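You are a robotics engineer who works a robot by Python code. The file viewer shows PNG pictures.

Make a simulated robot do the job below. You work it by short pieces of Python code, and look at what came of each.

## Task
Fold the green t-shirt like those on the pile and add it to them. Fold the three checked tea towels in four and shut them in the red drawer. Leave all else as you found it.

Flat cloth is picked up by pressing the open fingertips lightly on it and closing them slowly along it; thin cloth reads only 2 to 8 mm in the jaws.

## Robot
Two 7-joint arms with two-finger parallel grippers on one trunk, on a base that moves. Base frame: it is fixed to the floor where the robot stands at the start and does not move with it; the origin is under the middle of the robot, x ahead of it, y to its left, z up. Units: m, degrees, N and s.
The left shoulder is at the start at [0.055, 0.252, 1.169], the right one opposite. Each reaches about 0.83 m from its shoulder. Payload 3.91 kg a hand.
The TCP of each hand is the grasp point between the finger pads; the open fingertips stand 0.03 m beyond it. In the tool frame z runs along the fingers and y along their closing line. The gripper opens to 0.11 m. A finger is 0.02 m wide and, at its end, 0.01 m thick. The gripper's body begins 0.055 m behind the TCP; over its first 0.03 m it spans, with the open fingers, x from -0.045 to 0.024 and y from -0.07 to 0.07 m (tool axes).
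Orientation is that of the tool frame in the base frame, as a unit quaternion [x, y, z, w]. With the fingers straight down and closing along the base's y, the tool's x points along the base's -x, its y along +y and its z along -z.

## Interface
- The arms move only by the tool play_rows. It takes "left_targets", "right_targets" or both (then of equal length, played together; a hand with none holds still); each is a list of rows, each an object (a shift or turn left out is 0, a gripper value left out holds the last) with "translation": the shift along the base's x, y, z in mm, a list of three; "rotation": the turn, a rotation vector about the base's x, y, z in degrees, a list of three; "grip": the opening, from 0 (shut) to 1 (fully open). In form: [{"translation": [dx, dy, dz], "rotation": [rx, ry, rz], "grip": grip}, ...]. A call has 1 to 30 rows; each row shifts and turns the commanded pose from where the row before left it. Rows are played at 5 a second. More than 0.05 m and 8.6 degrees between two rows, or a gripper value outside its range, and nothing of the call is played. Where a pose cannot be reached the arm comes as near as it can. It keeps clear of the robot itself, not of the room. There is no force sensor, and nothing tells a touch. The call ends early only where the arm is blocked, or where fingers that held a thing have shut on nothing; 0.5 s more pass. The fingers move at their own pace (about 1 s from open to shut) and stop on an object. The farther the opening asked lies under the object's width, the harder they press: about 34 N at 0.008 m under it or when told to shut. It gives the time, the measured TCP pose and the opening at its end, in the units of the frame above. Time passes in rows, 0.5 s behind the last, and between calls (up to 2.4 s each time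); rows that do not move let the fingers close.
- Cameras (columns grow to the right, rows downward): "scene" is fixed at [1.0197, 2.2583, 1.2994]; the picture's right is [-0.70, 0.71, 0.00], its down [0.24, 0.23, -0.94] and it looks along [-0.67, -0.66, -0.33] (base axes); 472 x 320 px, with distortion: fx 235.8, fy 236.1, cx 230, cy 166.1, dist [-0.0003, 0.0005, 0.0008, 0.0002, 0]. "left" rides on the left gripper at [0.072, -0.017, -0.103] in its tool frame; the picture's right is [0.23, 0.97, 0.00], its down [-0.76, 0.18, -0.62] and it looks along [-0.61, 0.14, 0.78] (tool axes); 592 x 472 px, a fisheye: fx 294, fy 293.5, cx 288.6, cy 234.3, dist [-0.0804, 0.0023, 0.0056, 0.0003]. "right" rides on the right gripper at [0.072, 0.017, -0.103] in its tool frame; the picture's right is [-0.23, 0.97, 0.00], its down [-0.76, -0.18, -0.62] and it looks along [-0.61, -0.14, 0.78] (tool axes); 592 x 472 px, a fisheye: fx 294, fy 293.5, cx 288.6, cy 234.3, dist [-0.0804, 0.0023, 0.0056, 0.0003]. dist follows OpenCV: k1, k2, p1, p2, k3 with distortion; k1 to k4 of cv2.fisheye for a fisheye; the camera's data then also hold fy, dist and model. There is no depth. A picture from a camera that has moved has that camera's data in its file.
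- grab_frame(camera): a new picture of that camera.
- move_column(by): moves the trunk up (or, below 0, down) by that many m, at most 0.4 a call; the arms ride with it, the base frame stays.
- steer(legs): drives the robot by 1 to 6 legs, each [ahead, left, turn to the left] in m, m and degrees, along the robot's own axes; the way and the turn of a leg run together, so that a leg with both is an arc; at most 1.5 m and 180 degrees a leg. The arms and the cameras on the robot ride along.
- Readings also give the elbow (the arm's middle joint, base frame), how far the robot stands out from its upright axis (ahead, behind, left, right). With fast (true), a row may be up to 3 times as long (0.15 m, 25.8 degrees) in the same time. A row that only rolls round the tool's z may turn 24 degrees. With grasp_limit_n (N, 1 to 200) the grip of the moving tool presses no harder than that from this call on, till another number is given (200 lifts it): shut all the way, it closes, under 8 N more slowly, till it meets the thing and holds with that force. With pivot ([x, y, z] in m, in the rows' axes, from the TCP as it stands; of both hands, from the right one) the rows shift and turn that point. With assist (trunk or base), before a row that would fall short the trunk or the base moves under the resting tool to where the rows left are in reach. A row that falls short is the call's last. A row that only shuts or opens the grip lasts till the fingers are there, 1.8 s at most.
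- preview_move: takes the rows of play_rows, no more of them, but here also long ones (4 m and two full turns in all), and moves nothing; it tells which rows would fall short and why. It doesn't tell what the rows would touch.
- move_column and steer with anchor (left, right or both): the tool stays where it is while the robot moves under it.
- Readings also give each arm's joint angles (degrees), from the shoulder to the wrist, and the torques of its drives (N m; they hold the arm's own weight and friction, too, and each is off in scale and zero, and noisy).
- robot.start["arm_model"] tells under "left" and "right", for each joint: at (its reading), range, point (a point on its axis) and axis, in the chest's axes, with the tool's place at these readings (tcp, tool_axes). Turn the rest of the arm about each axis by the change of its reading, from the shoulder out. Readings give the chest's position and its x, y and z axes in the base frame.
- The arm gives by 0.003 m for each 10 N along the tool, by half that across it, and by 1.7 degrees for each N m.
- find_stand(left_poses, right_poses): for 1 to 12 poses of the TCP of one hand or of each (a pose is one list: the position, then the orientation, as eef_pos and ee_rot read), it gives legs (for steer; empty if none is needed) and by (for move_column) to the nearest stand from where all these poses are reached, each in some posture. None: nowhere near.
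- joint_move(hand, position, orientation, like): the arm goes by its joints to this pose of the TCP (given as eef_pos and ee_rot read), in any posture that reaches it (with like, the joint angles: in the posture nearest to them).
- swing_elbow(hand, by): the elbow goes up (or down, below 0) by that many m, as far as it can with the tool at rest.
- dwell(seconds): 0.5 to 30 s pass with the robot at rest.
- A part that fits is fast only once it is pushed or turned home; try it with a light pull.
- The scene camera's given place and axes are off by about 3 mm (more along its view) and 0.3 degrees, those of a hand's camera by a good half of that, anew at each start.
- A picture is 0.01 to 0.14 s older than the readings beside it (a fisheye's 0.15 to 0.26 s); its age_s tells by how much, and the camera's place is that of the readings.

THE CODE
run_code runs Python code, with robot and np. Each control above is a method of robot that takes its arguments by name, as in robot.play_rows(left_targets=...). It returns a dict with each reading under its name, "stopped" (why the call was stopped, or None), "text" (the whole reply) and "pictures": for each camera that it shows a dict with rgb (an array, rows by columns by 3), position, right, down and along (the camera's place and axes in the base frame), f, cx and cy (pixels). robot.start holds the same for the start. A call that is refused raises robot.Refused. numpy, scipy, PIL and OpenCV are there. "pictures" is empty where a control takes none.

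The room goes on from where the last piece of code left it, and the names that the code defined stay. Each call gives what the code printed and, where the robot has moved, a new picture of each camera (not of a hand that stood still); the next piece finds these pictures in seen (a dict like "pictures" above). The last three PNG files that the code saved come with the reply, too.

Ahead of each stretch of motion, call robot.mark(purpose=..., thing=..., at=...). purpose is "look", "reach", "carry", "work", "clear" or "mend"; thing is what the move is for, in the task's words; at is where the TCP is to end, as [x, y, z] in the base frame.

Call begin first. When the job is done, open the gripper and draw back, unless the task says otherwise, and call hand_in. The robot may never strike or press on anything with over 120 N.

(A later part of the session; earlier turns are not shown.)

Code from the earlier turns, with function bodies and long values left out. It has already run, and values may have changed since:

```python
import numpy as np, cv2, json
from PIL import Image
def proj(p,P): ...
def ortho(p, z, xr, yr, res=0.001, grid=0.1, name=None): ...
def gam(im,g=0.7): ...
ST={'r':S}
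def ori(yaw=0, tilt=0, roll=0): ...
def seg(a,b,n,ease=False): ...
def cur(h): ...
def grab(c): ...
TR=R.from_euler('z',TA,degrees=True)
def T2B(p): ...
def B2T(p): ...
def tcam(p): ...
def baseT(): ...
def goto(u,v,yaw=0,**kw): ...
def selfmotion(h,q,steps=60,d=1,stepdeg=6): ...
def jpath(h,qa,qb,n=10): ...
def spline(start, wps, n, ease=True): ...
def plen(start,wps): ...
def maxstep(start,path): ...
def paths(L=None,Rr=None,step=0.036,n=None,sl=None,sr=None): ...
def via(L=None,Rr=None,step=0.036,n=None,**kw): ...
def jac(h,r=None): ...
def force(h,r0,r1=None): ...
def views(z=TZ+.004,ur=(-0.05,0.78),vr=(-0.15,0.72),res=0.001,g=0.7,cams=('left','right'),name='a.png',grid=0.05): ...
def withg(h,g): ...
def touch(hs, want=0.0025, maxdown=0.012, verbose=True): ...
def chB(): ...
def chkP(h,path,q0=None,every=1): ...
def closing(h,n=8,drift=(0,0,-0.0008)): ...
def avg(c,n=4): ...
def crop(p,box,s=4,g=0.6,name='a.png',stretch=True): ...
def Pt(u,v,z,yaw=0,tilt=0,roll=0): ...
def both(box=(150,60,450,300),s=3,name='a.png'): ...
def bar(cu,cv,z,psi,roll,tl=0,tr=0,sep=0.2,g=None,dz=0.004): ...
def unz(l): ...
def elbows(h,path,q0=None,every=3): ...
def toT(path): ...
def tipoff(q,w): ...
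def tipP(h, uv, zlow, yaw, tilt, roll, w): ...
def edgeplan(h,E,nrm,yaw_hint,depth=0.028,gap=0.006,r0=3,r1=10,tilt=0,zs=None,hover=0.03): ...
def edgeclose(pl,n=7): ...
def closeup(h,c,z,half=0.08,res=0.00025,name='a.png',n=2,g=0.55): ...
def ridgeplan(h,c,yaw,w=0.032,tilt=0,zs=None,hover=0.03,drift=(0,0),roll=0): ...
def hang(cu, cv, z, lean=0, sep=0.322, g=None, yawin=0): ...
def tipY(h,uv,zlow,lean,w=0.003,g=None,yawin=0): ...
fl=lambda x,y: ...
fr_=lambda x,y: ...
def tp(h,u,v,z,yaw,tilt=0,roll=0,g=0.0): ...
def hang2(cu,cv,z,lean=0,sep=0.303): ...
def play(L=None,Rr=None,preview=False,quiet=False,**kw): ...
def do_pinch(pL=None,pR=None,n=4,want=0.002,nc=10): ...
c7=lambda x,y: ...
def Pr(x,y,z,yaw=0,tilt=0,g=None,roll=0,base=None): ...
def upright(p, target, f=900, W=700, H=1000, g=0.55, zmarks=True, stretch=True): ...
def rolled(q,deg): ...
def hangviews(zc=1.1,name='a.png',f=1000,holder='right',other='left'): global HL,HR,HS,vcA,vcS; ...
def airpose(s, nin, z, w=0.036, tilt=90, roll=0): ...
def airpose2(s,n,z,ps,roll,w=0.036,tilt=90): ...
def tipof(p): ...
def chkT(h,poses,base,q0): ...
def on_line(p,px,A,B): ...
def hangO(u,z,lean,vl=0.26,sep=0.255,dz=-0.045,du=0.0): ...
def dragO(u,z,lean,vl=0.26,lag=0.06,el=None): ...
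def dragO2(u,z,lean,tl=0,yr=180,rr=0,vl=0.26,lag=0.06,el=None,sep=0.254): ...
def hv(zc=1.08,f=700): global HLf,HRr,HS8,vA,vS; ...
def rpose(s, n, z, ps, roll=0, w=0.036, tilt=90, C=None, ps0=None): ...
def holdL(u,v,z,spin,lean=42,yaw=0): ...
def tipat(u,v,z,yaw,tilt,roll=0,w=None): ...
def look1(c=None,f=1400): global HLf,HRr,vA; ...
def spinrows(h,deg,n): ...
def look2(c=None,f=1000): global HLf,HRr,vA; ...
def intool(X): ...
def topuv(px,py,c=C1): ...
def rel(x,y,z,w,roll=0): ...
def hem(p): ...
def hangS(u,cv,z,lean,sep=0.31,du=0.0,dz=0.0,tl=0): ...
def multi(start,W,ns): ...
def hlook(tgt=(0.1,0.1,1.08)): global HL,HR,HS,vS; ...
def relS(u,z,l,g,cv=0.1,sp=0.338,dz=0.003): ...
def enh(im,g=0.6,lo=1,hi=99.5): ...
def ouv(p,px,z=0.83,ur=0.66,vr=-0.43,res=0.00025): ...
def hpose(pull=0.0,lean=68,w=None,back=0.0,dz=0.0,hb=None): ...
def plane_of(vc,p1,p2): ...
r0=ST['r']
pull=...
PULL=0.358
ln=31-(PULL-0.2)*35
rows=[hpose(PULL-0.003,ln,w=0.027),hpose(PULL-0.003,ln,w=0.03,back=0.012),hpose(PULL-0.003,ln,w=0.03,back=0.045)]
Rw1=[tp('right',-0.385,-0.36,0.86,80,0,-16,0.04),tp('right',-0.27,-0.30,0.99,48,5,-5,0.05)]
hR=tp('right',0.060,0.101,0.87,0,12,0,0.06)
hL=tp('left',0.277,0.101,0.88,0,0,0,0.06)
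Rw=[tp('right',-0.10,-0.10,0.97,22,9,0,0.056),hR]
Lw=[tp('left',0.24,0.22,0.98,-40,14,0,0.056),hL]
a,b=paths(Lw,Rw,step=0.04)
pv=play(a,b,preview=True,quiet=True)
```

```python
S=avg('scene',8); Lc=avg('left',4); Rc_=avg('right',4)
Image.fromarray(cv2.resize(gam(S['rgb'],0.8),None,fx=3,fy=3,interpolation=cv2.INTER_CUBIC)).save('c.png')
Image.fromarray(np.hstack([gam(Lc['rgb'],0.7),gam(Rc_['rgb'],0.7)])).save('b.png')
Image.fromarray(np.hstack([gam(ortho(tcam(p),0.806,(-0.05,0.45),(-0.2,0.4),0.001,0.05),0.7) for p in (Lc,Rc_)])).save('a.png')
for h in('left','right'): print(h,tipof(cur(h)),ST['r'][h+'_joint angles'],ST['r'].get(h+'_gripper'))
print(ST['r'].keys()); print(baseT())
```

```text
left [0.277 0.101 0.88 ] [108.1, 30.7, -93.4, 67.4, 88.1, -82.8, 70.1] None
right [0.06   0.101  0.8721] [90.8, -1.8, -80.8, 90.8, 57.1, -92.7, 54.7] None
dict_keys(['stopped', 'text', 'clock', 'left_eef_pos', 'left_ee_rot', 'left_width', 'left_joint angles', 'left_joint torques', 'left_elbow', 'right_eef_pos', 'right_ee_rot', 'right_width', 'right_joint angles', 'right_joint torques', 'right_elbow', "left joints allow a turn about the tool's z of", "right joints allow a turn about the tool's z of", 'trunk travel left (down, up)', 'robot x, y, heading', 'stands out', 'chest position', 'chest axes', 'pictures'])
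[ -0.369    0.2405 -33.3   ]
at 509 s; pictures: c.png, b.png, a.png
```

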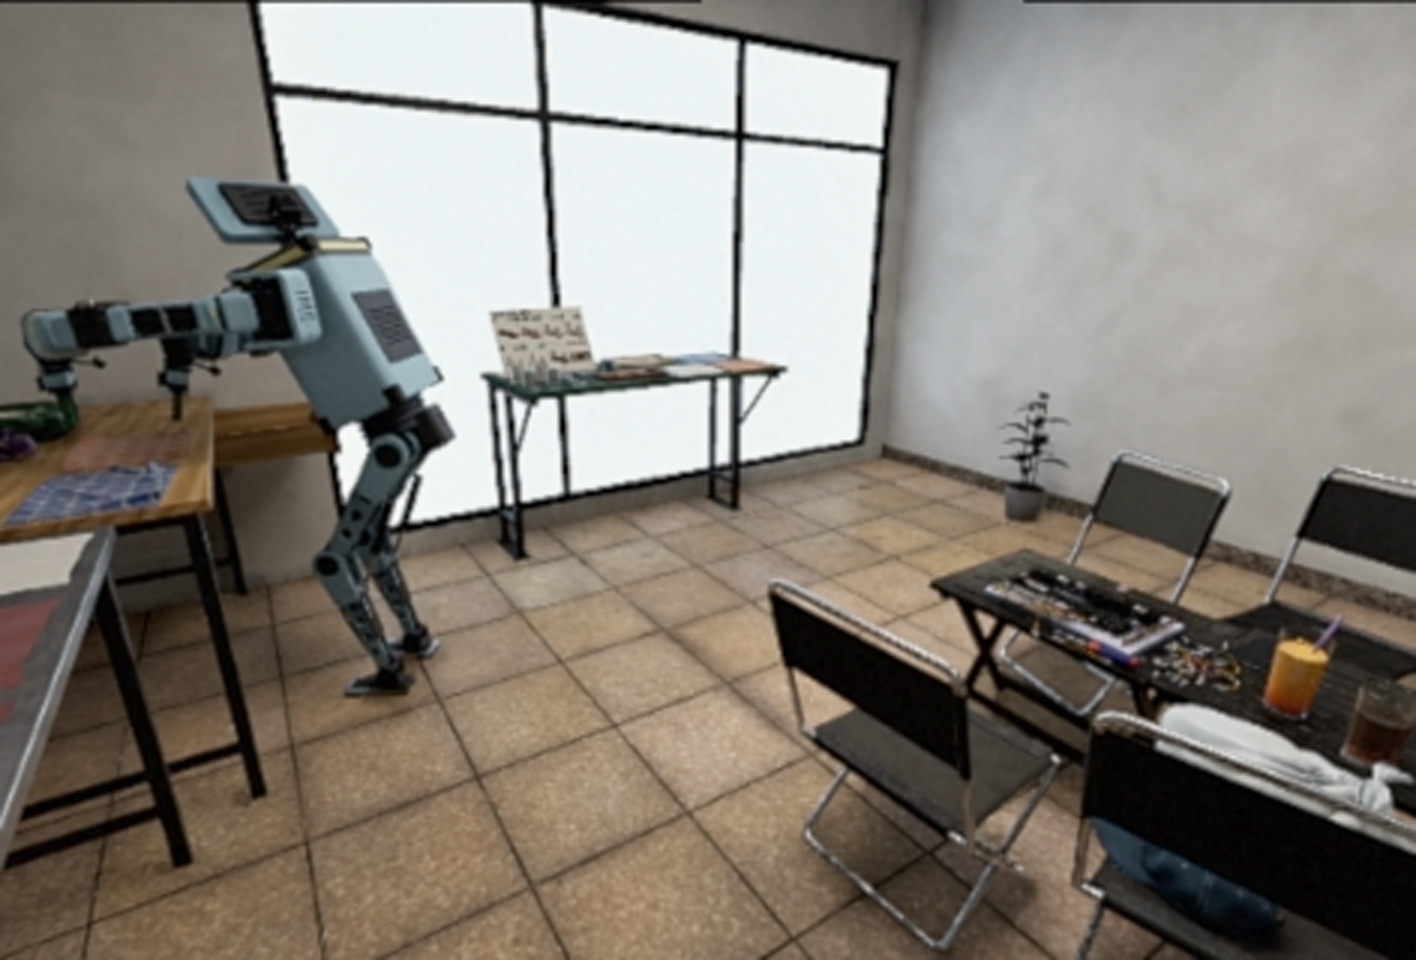

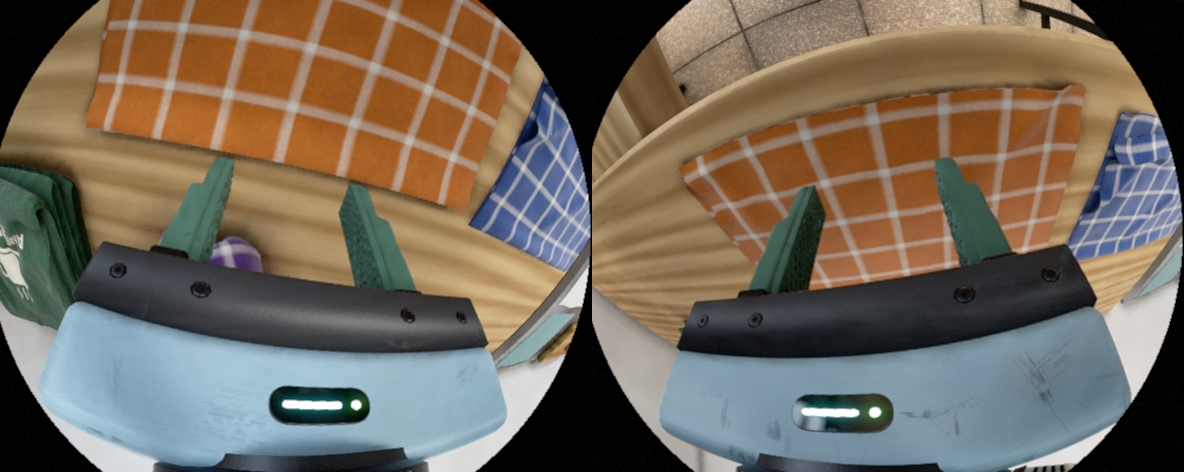

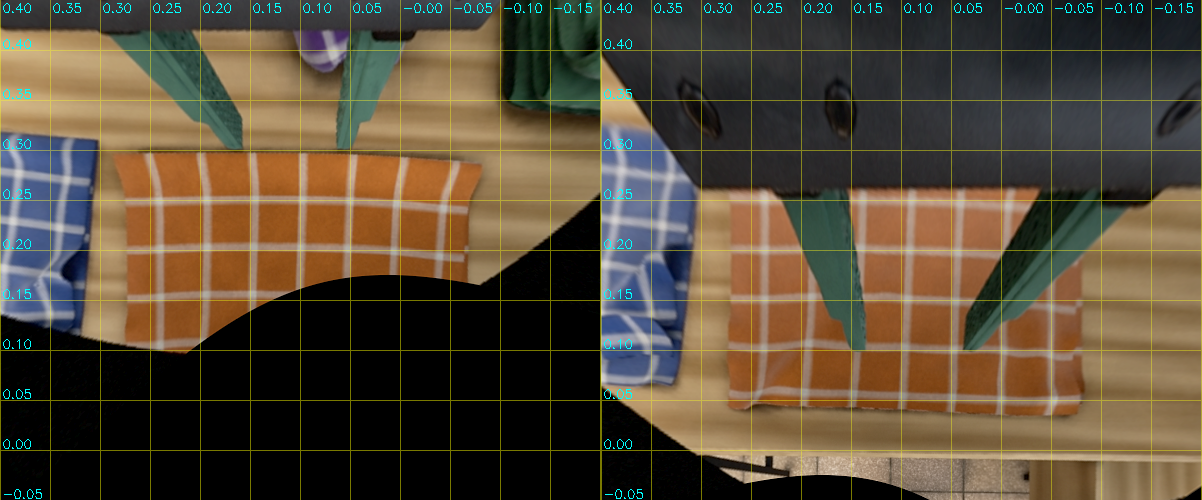

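```python
print(ST['r']['trunk travel left (down, up)'],ST['r']['stands out'],B2T(ST['r']['chest position']),ST['r']['chest axes'])
def lay(v,z,roll,ur=-0.29,sep=0.21,tl=0,tr=-5,g=None,dz=0.003):
    return tipat(ur+sep,v,z,0,tl,0,g) if False else (lambda f:(f(ur+sep,tl,0),f(ur,tr,dz)))(lambda u,t,d:(T2B(np.array([u,v,z+d])-ori(0,t,roll).apply([0,0,0.03])),TR*ori(0,t,roll),None if g is None else g/0.11))
W=[lay(-0.45,0.95,-20),lay(-0.57,0.83,-30),lay(-0.50,0.765,-28),lay(-0.427,0.675,-22),lay(-0.36,0.70,-22)]
for base in[(-0.25,0.17,-82),(-0.24,0.15,-85)]:
    print(base)
    chkT('left',[w[0] for w in W],base,ST['r']['left_joint angles']); chkT('right',[w[1] for w in W],base,ST['r']['right_joint angles'])
```

```text
[-0.43, 0.085] [0.67, 0.28, 0.46, 0.31] [-0.3379  0.22    1.1777] [[0.6396, -0.658, -0.3975], [0.717, 0.6971, 0.0], [0.2771, -0.285, 0.9176]]
(-0.25, 0.17, -82)
left [-0.08  -0.44   0.978] [113.  20. -92.  79.  74. -76. 143.] e=0.0mm 0.0deg elbow [ 0.14 -0.16  1.17]
left [-0.08  -0.555  0.856] [100.  -2. -92.  29.  70. -50. 121.] e=0.1mm 0.0deg elbow [ 0.01 -0.17  1.09]
left [-0.08  -0.486  0.791] [ 96.  11. -99.  56.  59. -51. 142.] e=0.2mm 0.0deg elbow [ 0.08 -0.16  1.07]
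left [-0.08  -0.416  0.703] [  89.   13. -103.   62.   55.  -49.  148.] e=0.0mm 0.0deg elbow [ 0.1  -0.14  1.03]
left [-0.08  -0.349  0.728] [  91.   23. -105.   85.   46.  -57.  163.] e=0.0mm 0.0deg elbow [ 0.15 -0.12  1.04]
right [-0.287 -0.44   0.981] [108.  24. -85.  87.  65. -91. -19.] e=0.0mm 0.0deg elbow [-0.55 -0.25  1.14]
right [-0.287 -0.555  0.859] [ 99.  11. -90.  52.  51. -66. -30.] e=0.1mm 0.0deg elbow [-0.48 -0.24  1.09]
right [-0.287 -0.486  0.794] [ 93.  17. -93.  68.  45. -68. -17.] e=0.0mm 0.0deg elbow [-0.52 -0.23  1.05]
right [-0.287 -0.416  0.706] [ 84.  17. -96.  70.  43. -66. -12.] e=0.0mm 0.0deg elbow [-0.52 -0.21  1.01]
right [-0.287 -0.349  0.731] [ 85.  23. -98.  90.  39. -76.  -1.] e=0.0mm 0.0deg elbow [-0.55 -0.21  1.01]
(-0.24, 0.15, -85)
left [-0.08  -0.44   0.978] [113.  26. -92.  88.  73. -77. 149.] e=0.1mm 0.1deg elbow [ 0.16 -0.18  1.17]
left [-0.08  -0.555  0.856] [101.  10. -95.  51.  63. -54. 136.] e=0.1mm 0.0deg elbow [ 0.07 -0.2   1.09]
left [-0.08  -0.486  0.791] [ 96.  18. -99.  68.  54. -54. 151.] e=0.0mm 0.0deg elbow [ 0.12 -0.18  1.07]
left [-0.08  -0.416  0.703] [  88.   19. -103.   72.   49.  -52.  157.] e=0.0mm 0.0deg elbow [ 0.12 -0.16  1.03]
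left [-0.08  -0.349  0.728] [  89.   27. -104.   93.   42.  -61.  169.] e=0.0mm 0.0deg elbow [ 0.17 -0.15  1.04]
right [-0.287 -0.44   0.981] [108.  22. -85.  90.  65. -92. -18.] e=0.0mm 0.0deg elbow [-0.55 -0.25  1.14]
right [-0.287 -0.555  0.859] [ 99.  11. -90.  56.  51. -67. -28.] e=0.0mm 0.0deg elbow [-0.49 -0.25  1.08]
right [-0.287 -0.486  0.794] [ 93.  16. -94.  71.  45. -69. -16.] e=0.2mm 0.0deg elbow [-0.52 -0.24  1.05]
right [-0.287 -0.416  0.706] [ 84.  16. -98.  73.  42. -67. -11.] e=0.0mm 0.0deg elbow [-0.52 -0.22  1.01]
right [-0.287 -0.349  0.731] [ 84.  21. -99.  92.  38. -76.  -0.] e=0.0mm 0.0deg elbow [-0.55 -0.21  1.01]
at 509 s; pictures: none, as the robot has not moved
```

```python
pL=ridgeplan('left',(0.279,0.103),0,w=0.06,tilt=0)
pR=ridgeplan('right',(0.068,0.097),0,w=0.06,tilt=8)
a,b=paths([pL['down']],[pR['down']],n=5)
pv=play(a,b,preview=True); print(pv['text'][:300])
if 'every row' in pv['text']:
    robot.mark(purpose='reach',thing='orange checked tea towel, middle line',at=list(map(float,pR['down'][0])))
    r=do_pinch(pL,pR,n=5,want=0.0025,nc=10)
    print(r['left_width'],r['right_width'])
    Lc=avg('left',3); Rc_=avg('right',3)
    Image.fromarray(np.hstack([gam(Lc['rgb'],0.7),gam(Rc_['rgb'],0.7)])).save('b.png')
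```

```text
PREVIEW every row is in reach
every row is in reach
{'left': (0.8275, np.float64(2.0)), 'right': (0.8338, np.float64(3.7))}
t=514.5 stopped=None base=[0.2669, 0.1522, -45.9] chest=[0.2918, 0.1257, 1.1776]
 left p=[ 0.8685 -0.1237  0.8275] w=0.0042 q=[100.8, 27.7, -95.4, 60.8, 85.5, -74.8, 67.1] elbow=[0.7879, 0.1619, 1.1] err=[-0.7 -0.4  2. ]
 right p=[ 0.6583 -0.0822  0.8338] w=0.0123 q=[85.9, -4.2, -83.6, 80.1, 55.3, -87.5, 49.0] elbow=[0.368, -0.2369, 1.0201] err=[0.4 0.1 3.7]
0.0042 0.0123
at 515 s; pictures: scene, right, left, b.png
```

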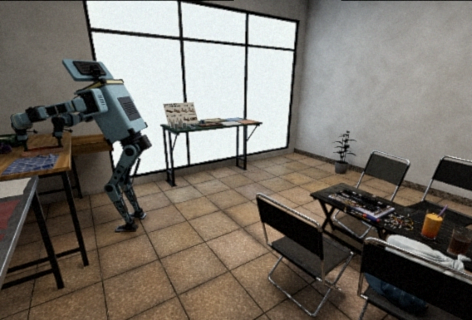

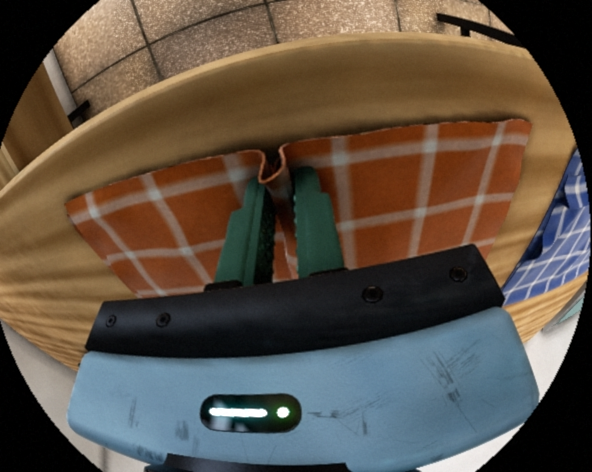

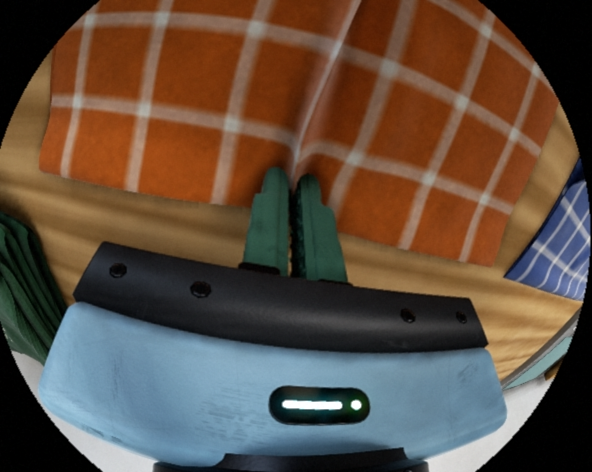

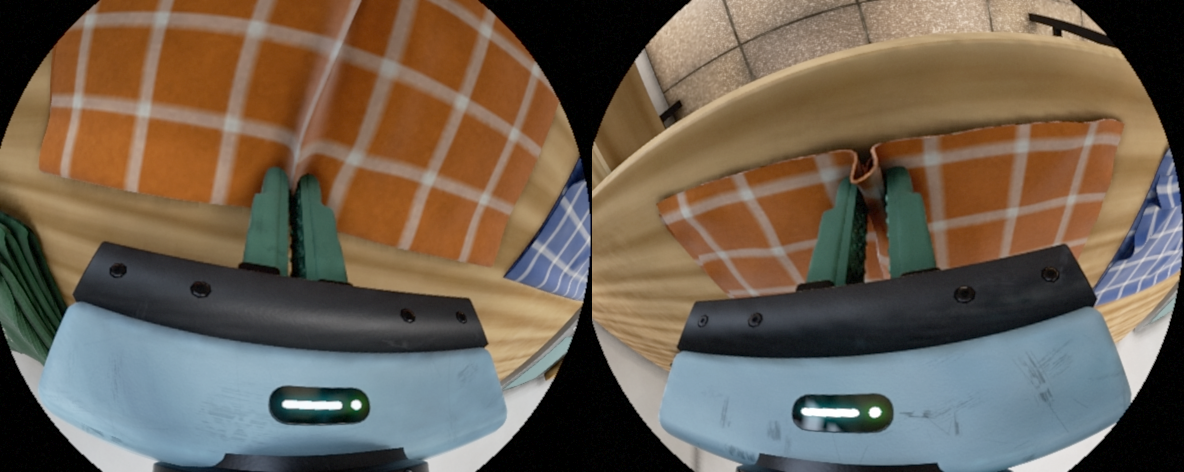

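```python
Lc=avg('left',6); Rc_=avg('right',6)
crop(Rc_,(200,110,360,240),s=6,g=0.5,name='b.png')
Image.fromarray(np.hstack([gam(ortho(tcam(p),0.806,(-0.02,0.36),(-0.15,0.35),0.0008,0.05),0.7) for p in (Lc,Rc_)])).save('a.png')
```

```text
at 515 s; pictures: b.png, a.png
```

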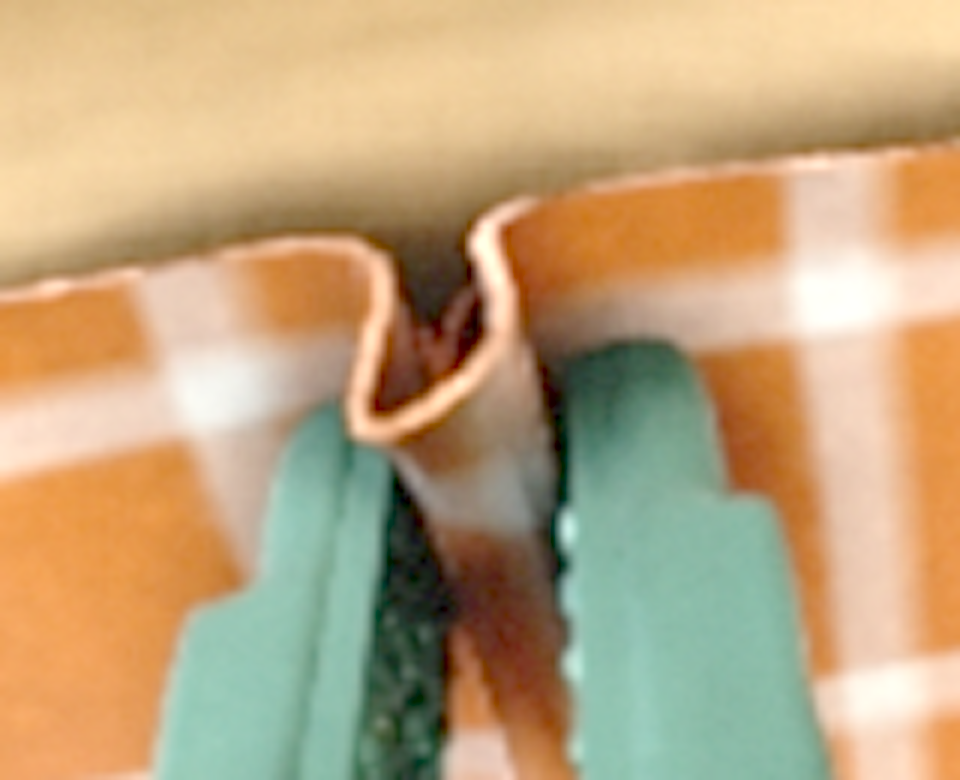

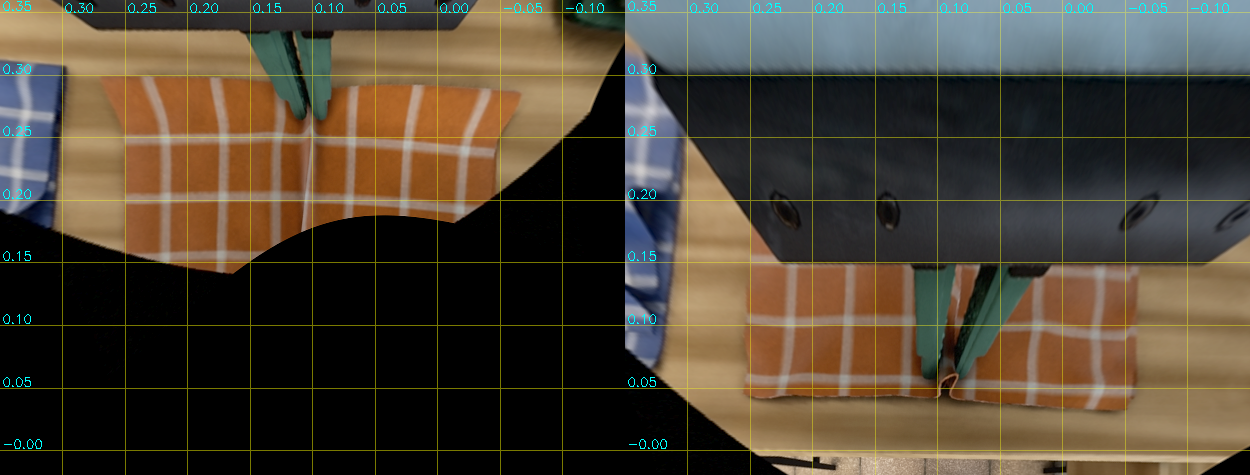

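```python
def sh(h,du=0,dv=0,dz=0):
    p,q,_=cur(h); return (p+TR.apply([du,dv,dz]),q,None)
L=[sh('left',0,0,0.10),sh('left',-0.01,0,0.19)]; Rr=[sh('right',0,0,0.098),sh('right',-0.01,0,0.188)]
a,b=paths(L,Rr,n=10)
pv=play(a,b,preview=True); print(pv['text'][:200])
if 'every row' in pv['text']:
    robot.mark(purpose='work',thing='orange checked tea towel: second fold by lifting its middle line',at=list(map(float,Rr[-1][0])))
    r=play(a,b)
    Lc=avg('left',3); Rc_=avg('right',3); S=avg('scene',8)
    Image.fromarray(np.hstack([gam(Lc['rgb'],0.7),gam(Rc_['rgb'],0.7)])).save('b.png')
    im,_=upright(tcam(S),[0.16,0.1,0.93],f=4000,W=800,H=700,g=0.7); Image.fromarray(im).save('a.png')
```

```text
PREVIEW every row is in reach
every row is in reach
t=517.1 stopped=None base=[0.2669, 0.1522, -45.9] chest=[0.2928, 0.1253, 1.1777]
 left p=[ 0.8589 -0.1213  1.0152] w=0.0042 q=[117.6, 32.3, -90.8, 71.6, 92.7, -92.5, 72.4] elbow=[0.802, 0.182, 1.1911] err=[-0.6 -0.1 -0.3]
 right p=[ 0.6481 -0.0819  1.0171] w=0.0120 q=[104.9, -3.7, -74.8, 89.1, 73.9, -100.9, 55.9] elbow=[0.3891, -0.2642, 1.1281] err=[-0.1 -1.8 -1. ]
at 517 s; pictures: scene, right, left, b.png, a.png
```

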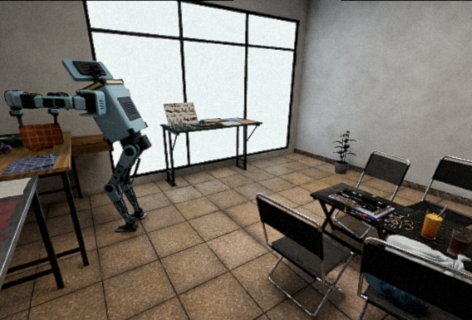

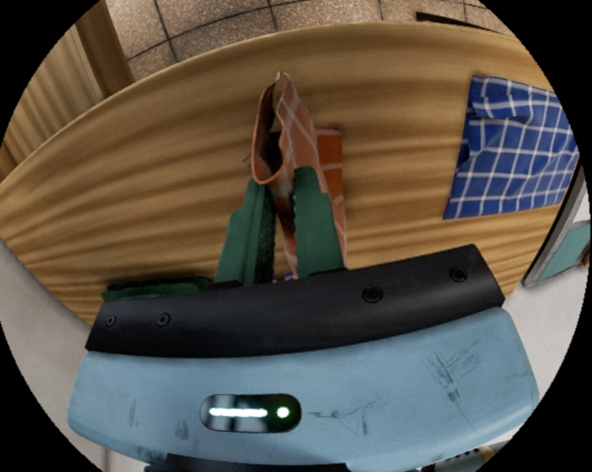

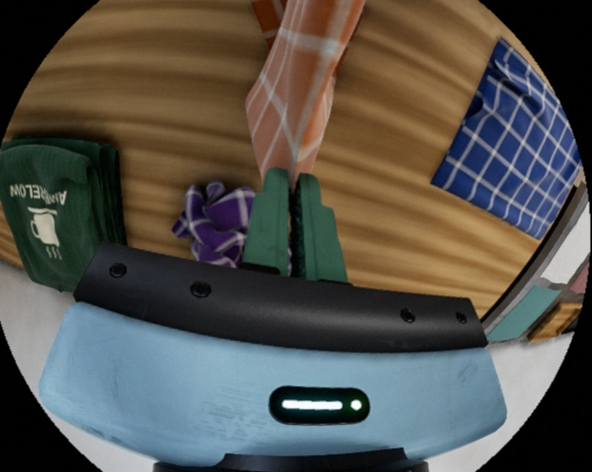

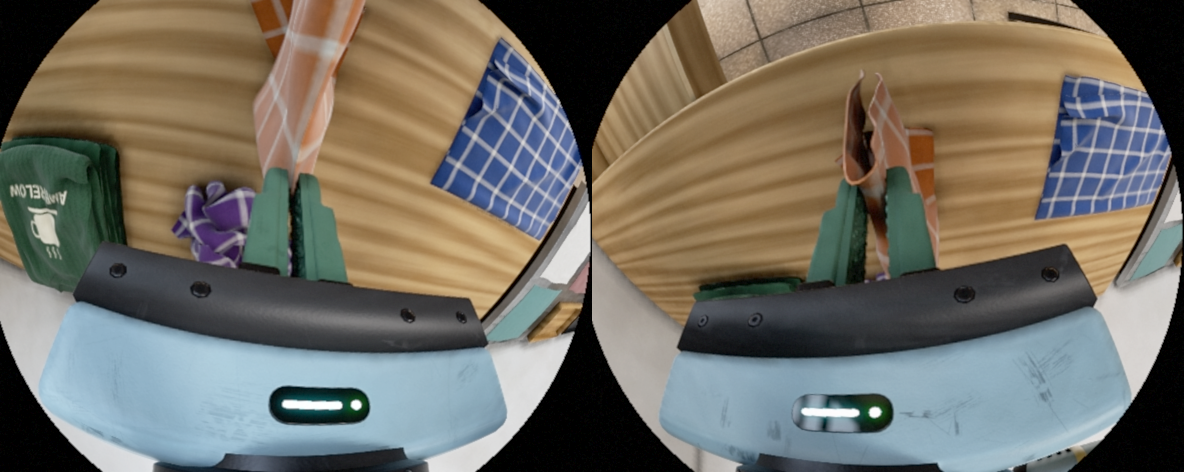

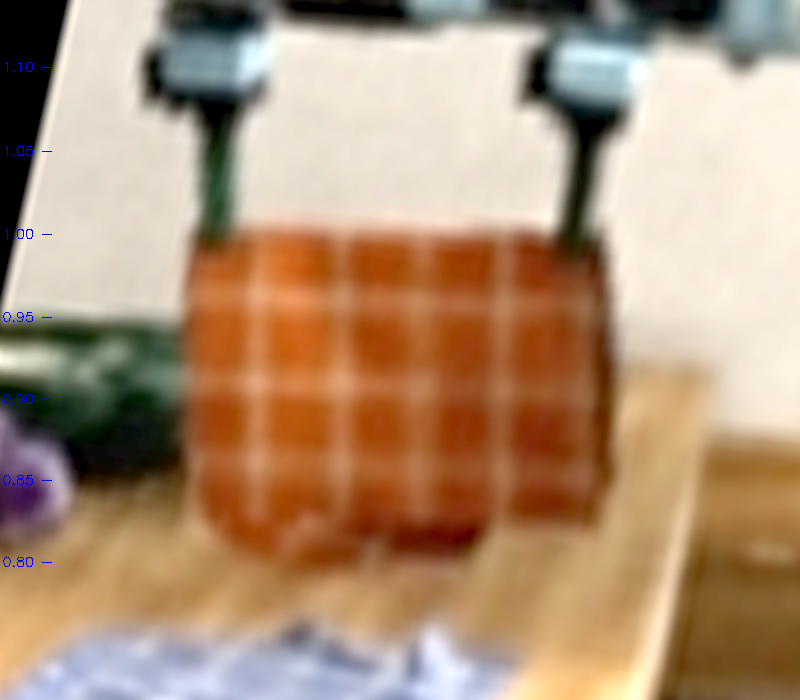

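```python
Lc=avg('left',8); Rc_=avg('right',8); S=avg('scene',16)
a=crop(Rc_,(220,55,370,215),s=6,g=0.45,name=None); b=crop(Lc,(220,0,380,160),s=6,g=0.5,name=None)
Image.fromarray(a).save('b.png'); Image.fromarray(b).save('c.png')
Image.fromarray(np.hstack([gam(ortho(tcam(p),0.803,(-0.02,0.36),(-0.05,0.25),0.0005,0.05),0.6) for p in (Lc,Rc_)])).save('a.png')
print(ST['r']['left_width'],ST['r']['right_width'])
```

```text
0.0042 0.012
at 519 s; pictures: b.png, c.png, a.png
```

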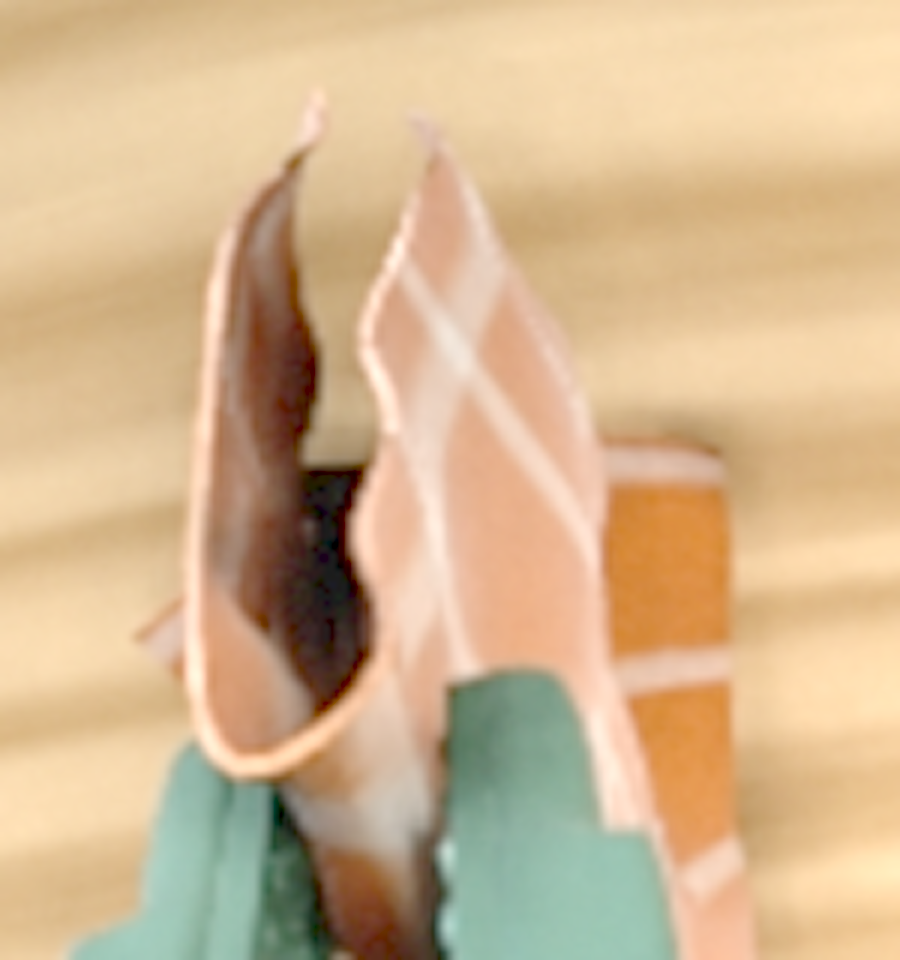

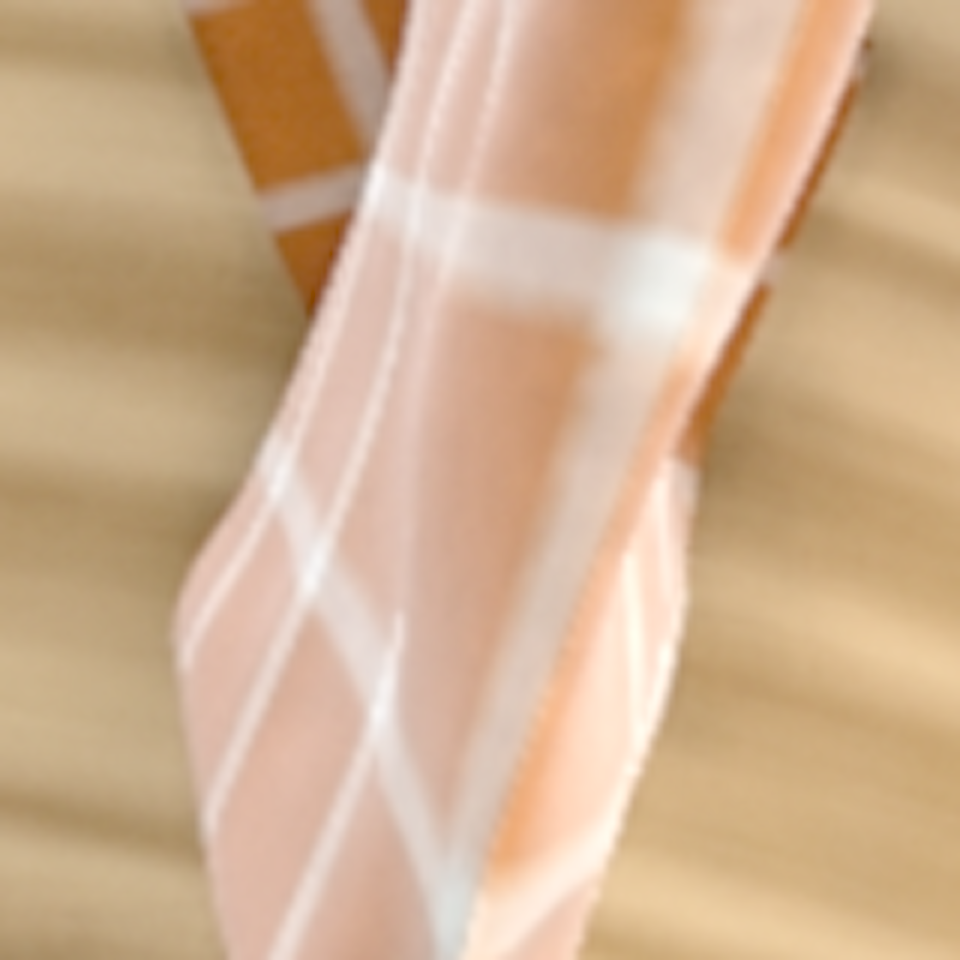

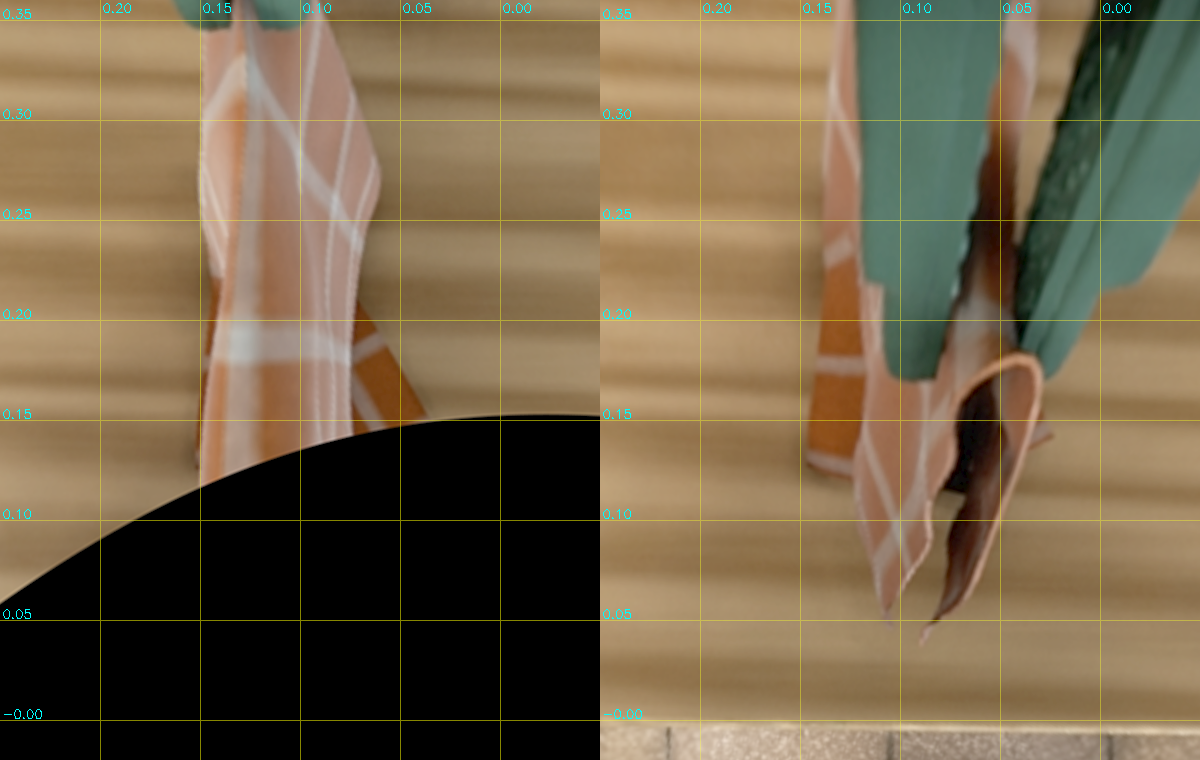

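```python
def avgf(c,n): 
    ps=[grab(c) for i in range(n)]; p=dict(ps[0]); p['f32']=np.mean([x['rgb'].astype(np.float32) for x in ps],0); p['rgb']=p['f32'].astype(np.uint8); return p
Rc_=avgf('right',30); S=avgf('scene',40)
im=Rc_['f32'][100:200,245:320]; im=cv2.resize(im,None,fx=10,fy=10,interpolation=cv2.INTER_CUBIC)
im=np.clip(im/70,0,1)**0.6*255; Image.fromarray(im.astype(np.uint8)).save('b.png')
im,vS=upright(tcam(S),[0.16,0.1,0.88],f=6000,W=1000,H=700,g=0.6); 
for u in np.arange(0.0,0.36,0.05):
    q=proj(vS,[u,0.14,0.80])[0]; cv2.circle(im,(int(q[0]),int(q[1])),3,(0,0,255),-1); cv2.putText(im,'%.2f'%u,(int(q[0])-15,int(q[1])+18),0,0.45,(0,0,255),1)
Image.fromarray(im).save('a.png')
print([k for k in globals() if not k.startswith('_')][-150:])
```

```text
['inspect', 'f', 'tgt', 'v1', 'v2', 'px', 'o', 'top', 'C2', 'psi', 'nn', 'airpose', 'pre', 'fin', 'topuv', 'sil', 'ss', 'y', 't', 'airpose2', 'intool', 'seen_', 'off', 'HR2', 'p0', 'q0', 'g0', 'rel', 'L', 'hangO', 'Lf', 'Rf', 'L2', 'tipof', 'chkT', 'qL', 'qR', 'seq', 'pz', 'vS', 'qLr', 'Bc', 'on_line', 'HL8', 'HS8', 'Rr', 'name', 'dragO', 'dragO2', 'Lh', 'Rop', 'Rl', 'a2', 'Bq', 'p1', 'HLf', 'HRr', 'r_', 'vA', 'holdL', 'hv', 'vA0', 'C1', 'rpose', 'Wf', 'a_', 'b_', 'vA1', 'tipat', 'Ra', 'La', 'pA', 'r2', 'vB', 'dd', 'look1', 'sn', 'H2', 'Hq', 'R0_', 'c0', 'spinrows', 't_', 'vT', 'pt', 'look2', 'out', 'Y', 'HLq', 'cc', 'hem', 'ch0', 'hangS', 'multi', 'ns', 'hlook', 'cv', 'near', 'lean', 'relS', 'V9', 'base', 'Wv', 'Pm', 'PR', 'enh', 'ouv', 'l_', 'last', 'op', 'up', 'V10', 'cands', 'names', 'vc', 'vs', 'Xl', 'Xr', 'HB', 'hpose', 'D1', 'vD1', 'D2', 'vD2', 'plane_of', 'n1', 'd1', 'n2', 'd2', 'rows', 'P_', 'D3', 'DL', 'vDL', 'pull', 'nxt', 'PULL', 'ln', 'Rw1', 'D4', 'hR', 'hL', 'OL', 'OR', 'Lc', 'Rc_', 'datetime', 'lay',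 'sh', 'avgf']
at 519 s; pictures: b.png, a.png
```

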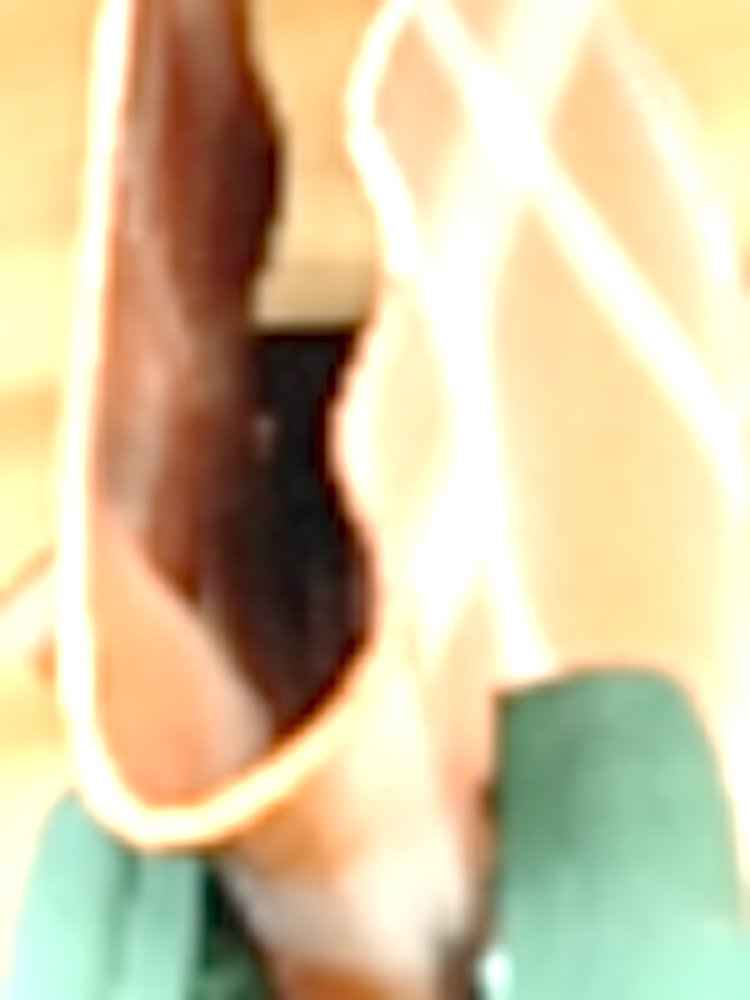

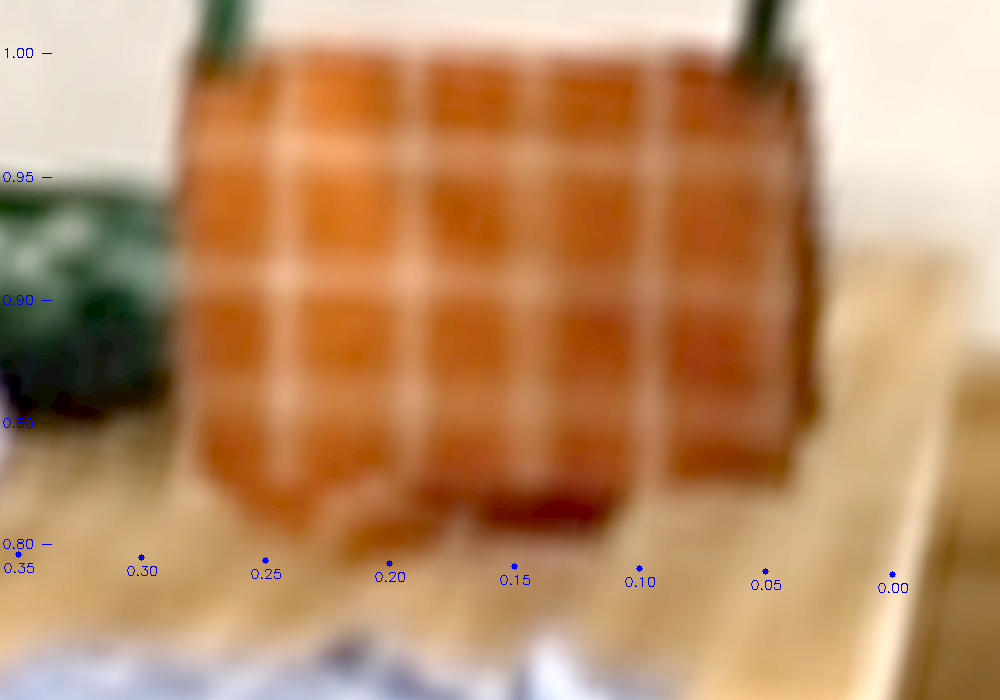

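```python
def tipr(u,v,z,yaw=0,tilt=0,roll=0,g=None):
    q=ori(yaw,tilt,roll); return (T2B(np.array([u,v,z])-q.apply([0,0,0.03])),TR*q,None if g is None else g/0.11)
tl,tr=tipof(cur('left')),tipof(cur('right')); print(tl,tr)
steps=[(0.004,0.040,0.953,-6),(0.016,0.090,0.908,-15),(0.028,0.138,0.858,-22),(0.034,0.172,0.816,-25)]
WL=[tipr(tl[0]+a,tl[1]+b,z,0,0,r) for a,b,z,r in steps]; WR=[tipr(tr[0]+a,tr[1]+b,z+0.003,0,8,r) for a,b,z,r in steps]
EL=[tipr(0.31,0.275,0.87,-45,7),tipr(0.31,0.275,0.80,-90,12)]; ER=[tipr(0.2,0.15,0.88,45,7),tipr(0.31,0.145,0.80,90,12)]
for base in[(-0.27,0.33,-10),(-0.27,0.33,-18)]:
    print(base)
    chkT('left',[cur('left')]+WL+EL,base,ST['r']['left_joint angles']); chkT('right',[cur('right')]+WR+ER,base,ST['r']['right_joint angles'])
```

```text
[0.269  0.103  0.9855] [0.058  0.097  0.9884]
(-0.27, 0.33, -10)
left [0.269 0.103 1.016] [117. -20. -90.  34.  93. -91.  64.] e=8.1mm 1.4deg elbow [0.1  0.38 1.19]
left [0.273 0.146 0.983] [114.  -7. -90.  53.  92. -85.  70.] e=0.0mm 0.0deg elbow [0.14 0.44 1.17]
left [0.285 0.201 0.937] [108.   9. -89.  70.  90. -74.  71.] e=0.0mm 0.0deg elbow [0.16 0.53 1.14]
left [0.297 0.252 0.886] [101.  19. -89.  77.  88. -64.  65.] e=0.0mm 0.0deg elbow [0.15 0.59 1.1 ]
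left [0.303 0.288 0.843] [ 96.  24. -89.  77.  88. -58.  59.] e=0.1mm 0.0deg elbow [0.14 0.63 1.07]
left [0.307 0.278 0.9  ] [108.  15. -96.  75.  84. -75.  26.] e=0.1mm 0.1deg elbow [0.16 0.57 1.13]
left [0.31  0.281 0.829] [100.  16. -96.  68.  87. -66. -28.] e=0.0mm 0.0deg elbow [0.15 0.58 1.09]
right [0.054 0.097 1.018] [  96.   45.  -63.  137.   84. -107.   77.] e=0.0mm 0.0deg elbow [-0.05 -0.18  1.11]
right [0.058 0.14  0.986] [  96.   34.  -71.  135.   76. -112.   85.] e=0.1mm 0.0deg elbow [-0.01 -0.13  1.09]
right [0.07  0.195 0.94 ] [  99.   20.  -86.  125.   71. -112.   91.] e=0.0mm 0.0deg elbow [ 0.04 -0.06  1.09]
right [0.082 0.246 0.889] [  98.    7.  -95.  111.   67. -111.   93.] e=0.1mm 0.1deg elbow [0.06 0.01 1.08]
right [0.088 0.282 0.846] [  95.   -1. -100.  100.   63. -110.   92.] e=0.1mm 0.0deg elbow [0.06 0.06 1.06]
right [0.197 0.147 0.91 ] [104.  31. -91. 102.  79. -80.  17.] e=0.1mm 0.0deg elbow [ 0.01 -0.12  1.12]
right [0.31  0.139 0.829] [ 98.  15. -90.  58.  90. -72. -59.] e=0.2mm 0.0deg elbow [ 0.04 -0.04  1.08]
(-0.27, 0.33, -18)
left [0.269 0.103 1.016] [117.  -7. -90.  48.  93. -92.  73.] e=0.0mm 0.0deg elbow [0.15 0.39 1.19]
left [0.273 0.146 0.983] [114.   7. -90.  68.  91. -84.  78.] e=0.0mm 0.0deg elbow [0.18 0.46 1.17]
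left [0.285 0.201 0.937] [107.  22. -89.  82.  88. -73.  78.] e=0.0mm 0.0deg elbow [0.19 0.54 1.14]
left [0.297 0.252 0.886] [100.  32. -89.  87.  86. -62.  72.] e=0.2mm 0.1deg elbow [0.18 0.61 1.1 ]
left [0.303 0.288 0.843] [ 95.  37. -89.  88.  86. -56.  66.] e=0.1mm 0.0deg elbow [0.17 0.64 1.08]
left [0.307 0.278 0.9  ] [108.  28. -96.  86.  82. -75.  32.] e=0.1mm 0.0deg elbow [0.19 0.58 1.14]
left [0.31  0.281 0.829] [100.  29. -97.  80.  85. -64. -21.] e=0.0mm 0.0deg elbow [0.18 0.59 1.1 ]
right [0.054 0.097 1.018] [  98.   35.  -66.  130.   82. -107.   72.] e=0.2mm 0.1deg elbow [-0.08 -0.17  1.1 ]
right [0.058 0.14  0.986] [  98.   25.  -74.  128.   75. -110.   79.] e=0.1mm 0.0deg elbow [-0.04 -0.13  1.09]
right [0.07  0.195 0.94 ] [  99.   11.  -86.  118.   68. -112.   84.] e=0.0mm 0.0deg elbow [ 0.   -0.06  1.09]
right [0.082 0.246 0.889] [  97.   -1.  -95.  105.   64. -111.   85.] e=0.1mm 0.1deg elbow [0.02 0.01 1.07]
right [0.088 0.282 0.846] [  93.   -9. -100.   93.   60. -109.   84.] e=0.1mm 0.0deg elbow [0.02 0.06 1.05]
right [0.197 0.147 0.91 ] [103.  20. -88.  93.  79. -82.  11.] e=0.1mm 0.0deg elbow [-0.02 -0.1   1.11]
right [0.31  0.139 0.829] [ 97.  -1. -87.  38.  89. -75. -70.] e=0.2mm 0.0deg elbow [0.02 0.01 1.08]
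at 519 s; pictures: none, as the robot has not moved
```

```python
robot.mark(purpose='mend',thing='orange checked tea towel: lay it on its side to take a new grip',at=list(map(float,WR[-1][0])))
r=goto(-0.26,0.335,-16,anchor='both')
print(tipof(cur('left')),tipof(cur('right')))
a,b=paths(WL,WR,n=12)
pv=play(a,b,preview=True); print(pv['text'][:200])
if 'every row' in pv['text'] and not r['stopped']:
    r=play(a,b)
    Lc=avg('left',4); Rc_=avg('right',4)
    Image.fromarray(np.hstack([gam(ortho(tcam(p),0.81,(-0.02,0.40),(-0.05,0.35),0.0007,0.05),0.6) for p in (Lc,Rc_)])).save('a.png')
```

```text
t=522.2 stopped=None base=[0.3909, 0.2172, -28.2] chest=[0.4256, 0.1998, 1.1773]
 left p=[ 0.8594 -0.1228  1.0151] w=0.0042 q=[116.8, -10.9, -88.6, 45.0, 91.8, -93.0, 72.0] elbow=[0.7999, 0.179, 1.1891] err=[0. 0. 0.]
 right p=[ 0.6488 -0.0843  1.0168] w=0.0120 q=[97.0, 39.3, -64.8, 133.9, 82.7, -107.1, 73.8] elbow=[0.467, -0.3252, 1.1039] err=[0. 0. 0.]
baseT [ -0.2621   0.331  -15.6   ]
[0.2693 0.1014 0.9851] [0.0594 0.093  0.9871]
PREVIEW every row is in reach
every row is in reach
t=525.7 stopped=None base=[0.391, 0.2173, -28.2] chest=[0.4257, 0.2001, 1.1774]
 left p=[0.9322 0.0525 0.8434] w=0.0042 q=[93.1, 34.3, -86.2, 87.4, 83.5, -58.4, 66.3] elbow=[0.8798, 0.426, 1.0691] err=[-0.8  0.8  0.2]
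 right p=[0.7212 0.0934 0.8464] w=0.0123 q=[104.5, -9.4, -109.4, 97.6, 72.0, -99.0, 93.1] elbow=[0.641, -0.1089, 1.1091] err=[-0.4  0.8  0.5]
at 526 s; pictures: scene, right, left, a.png
```

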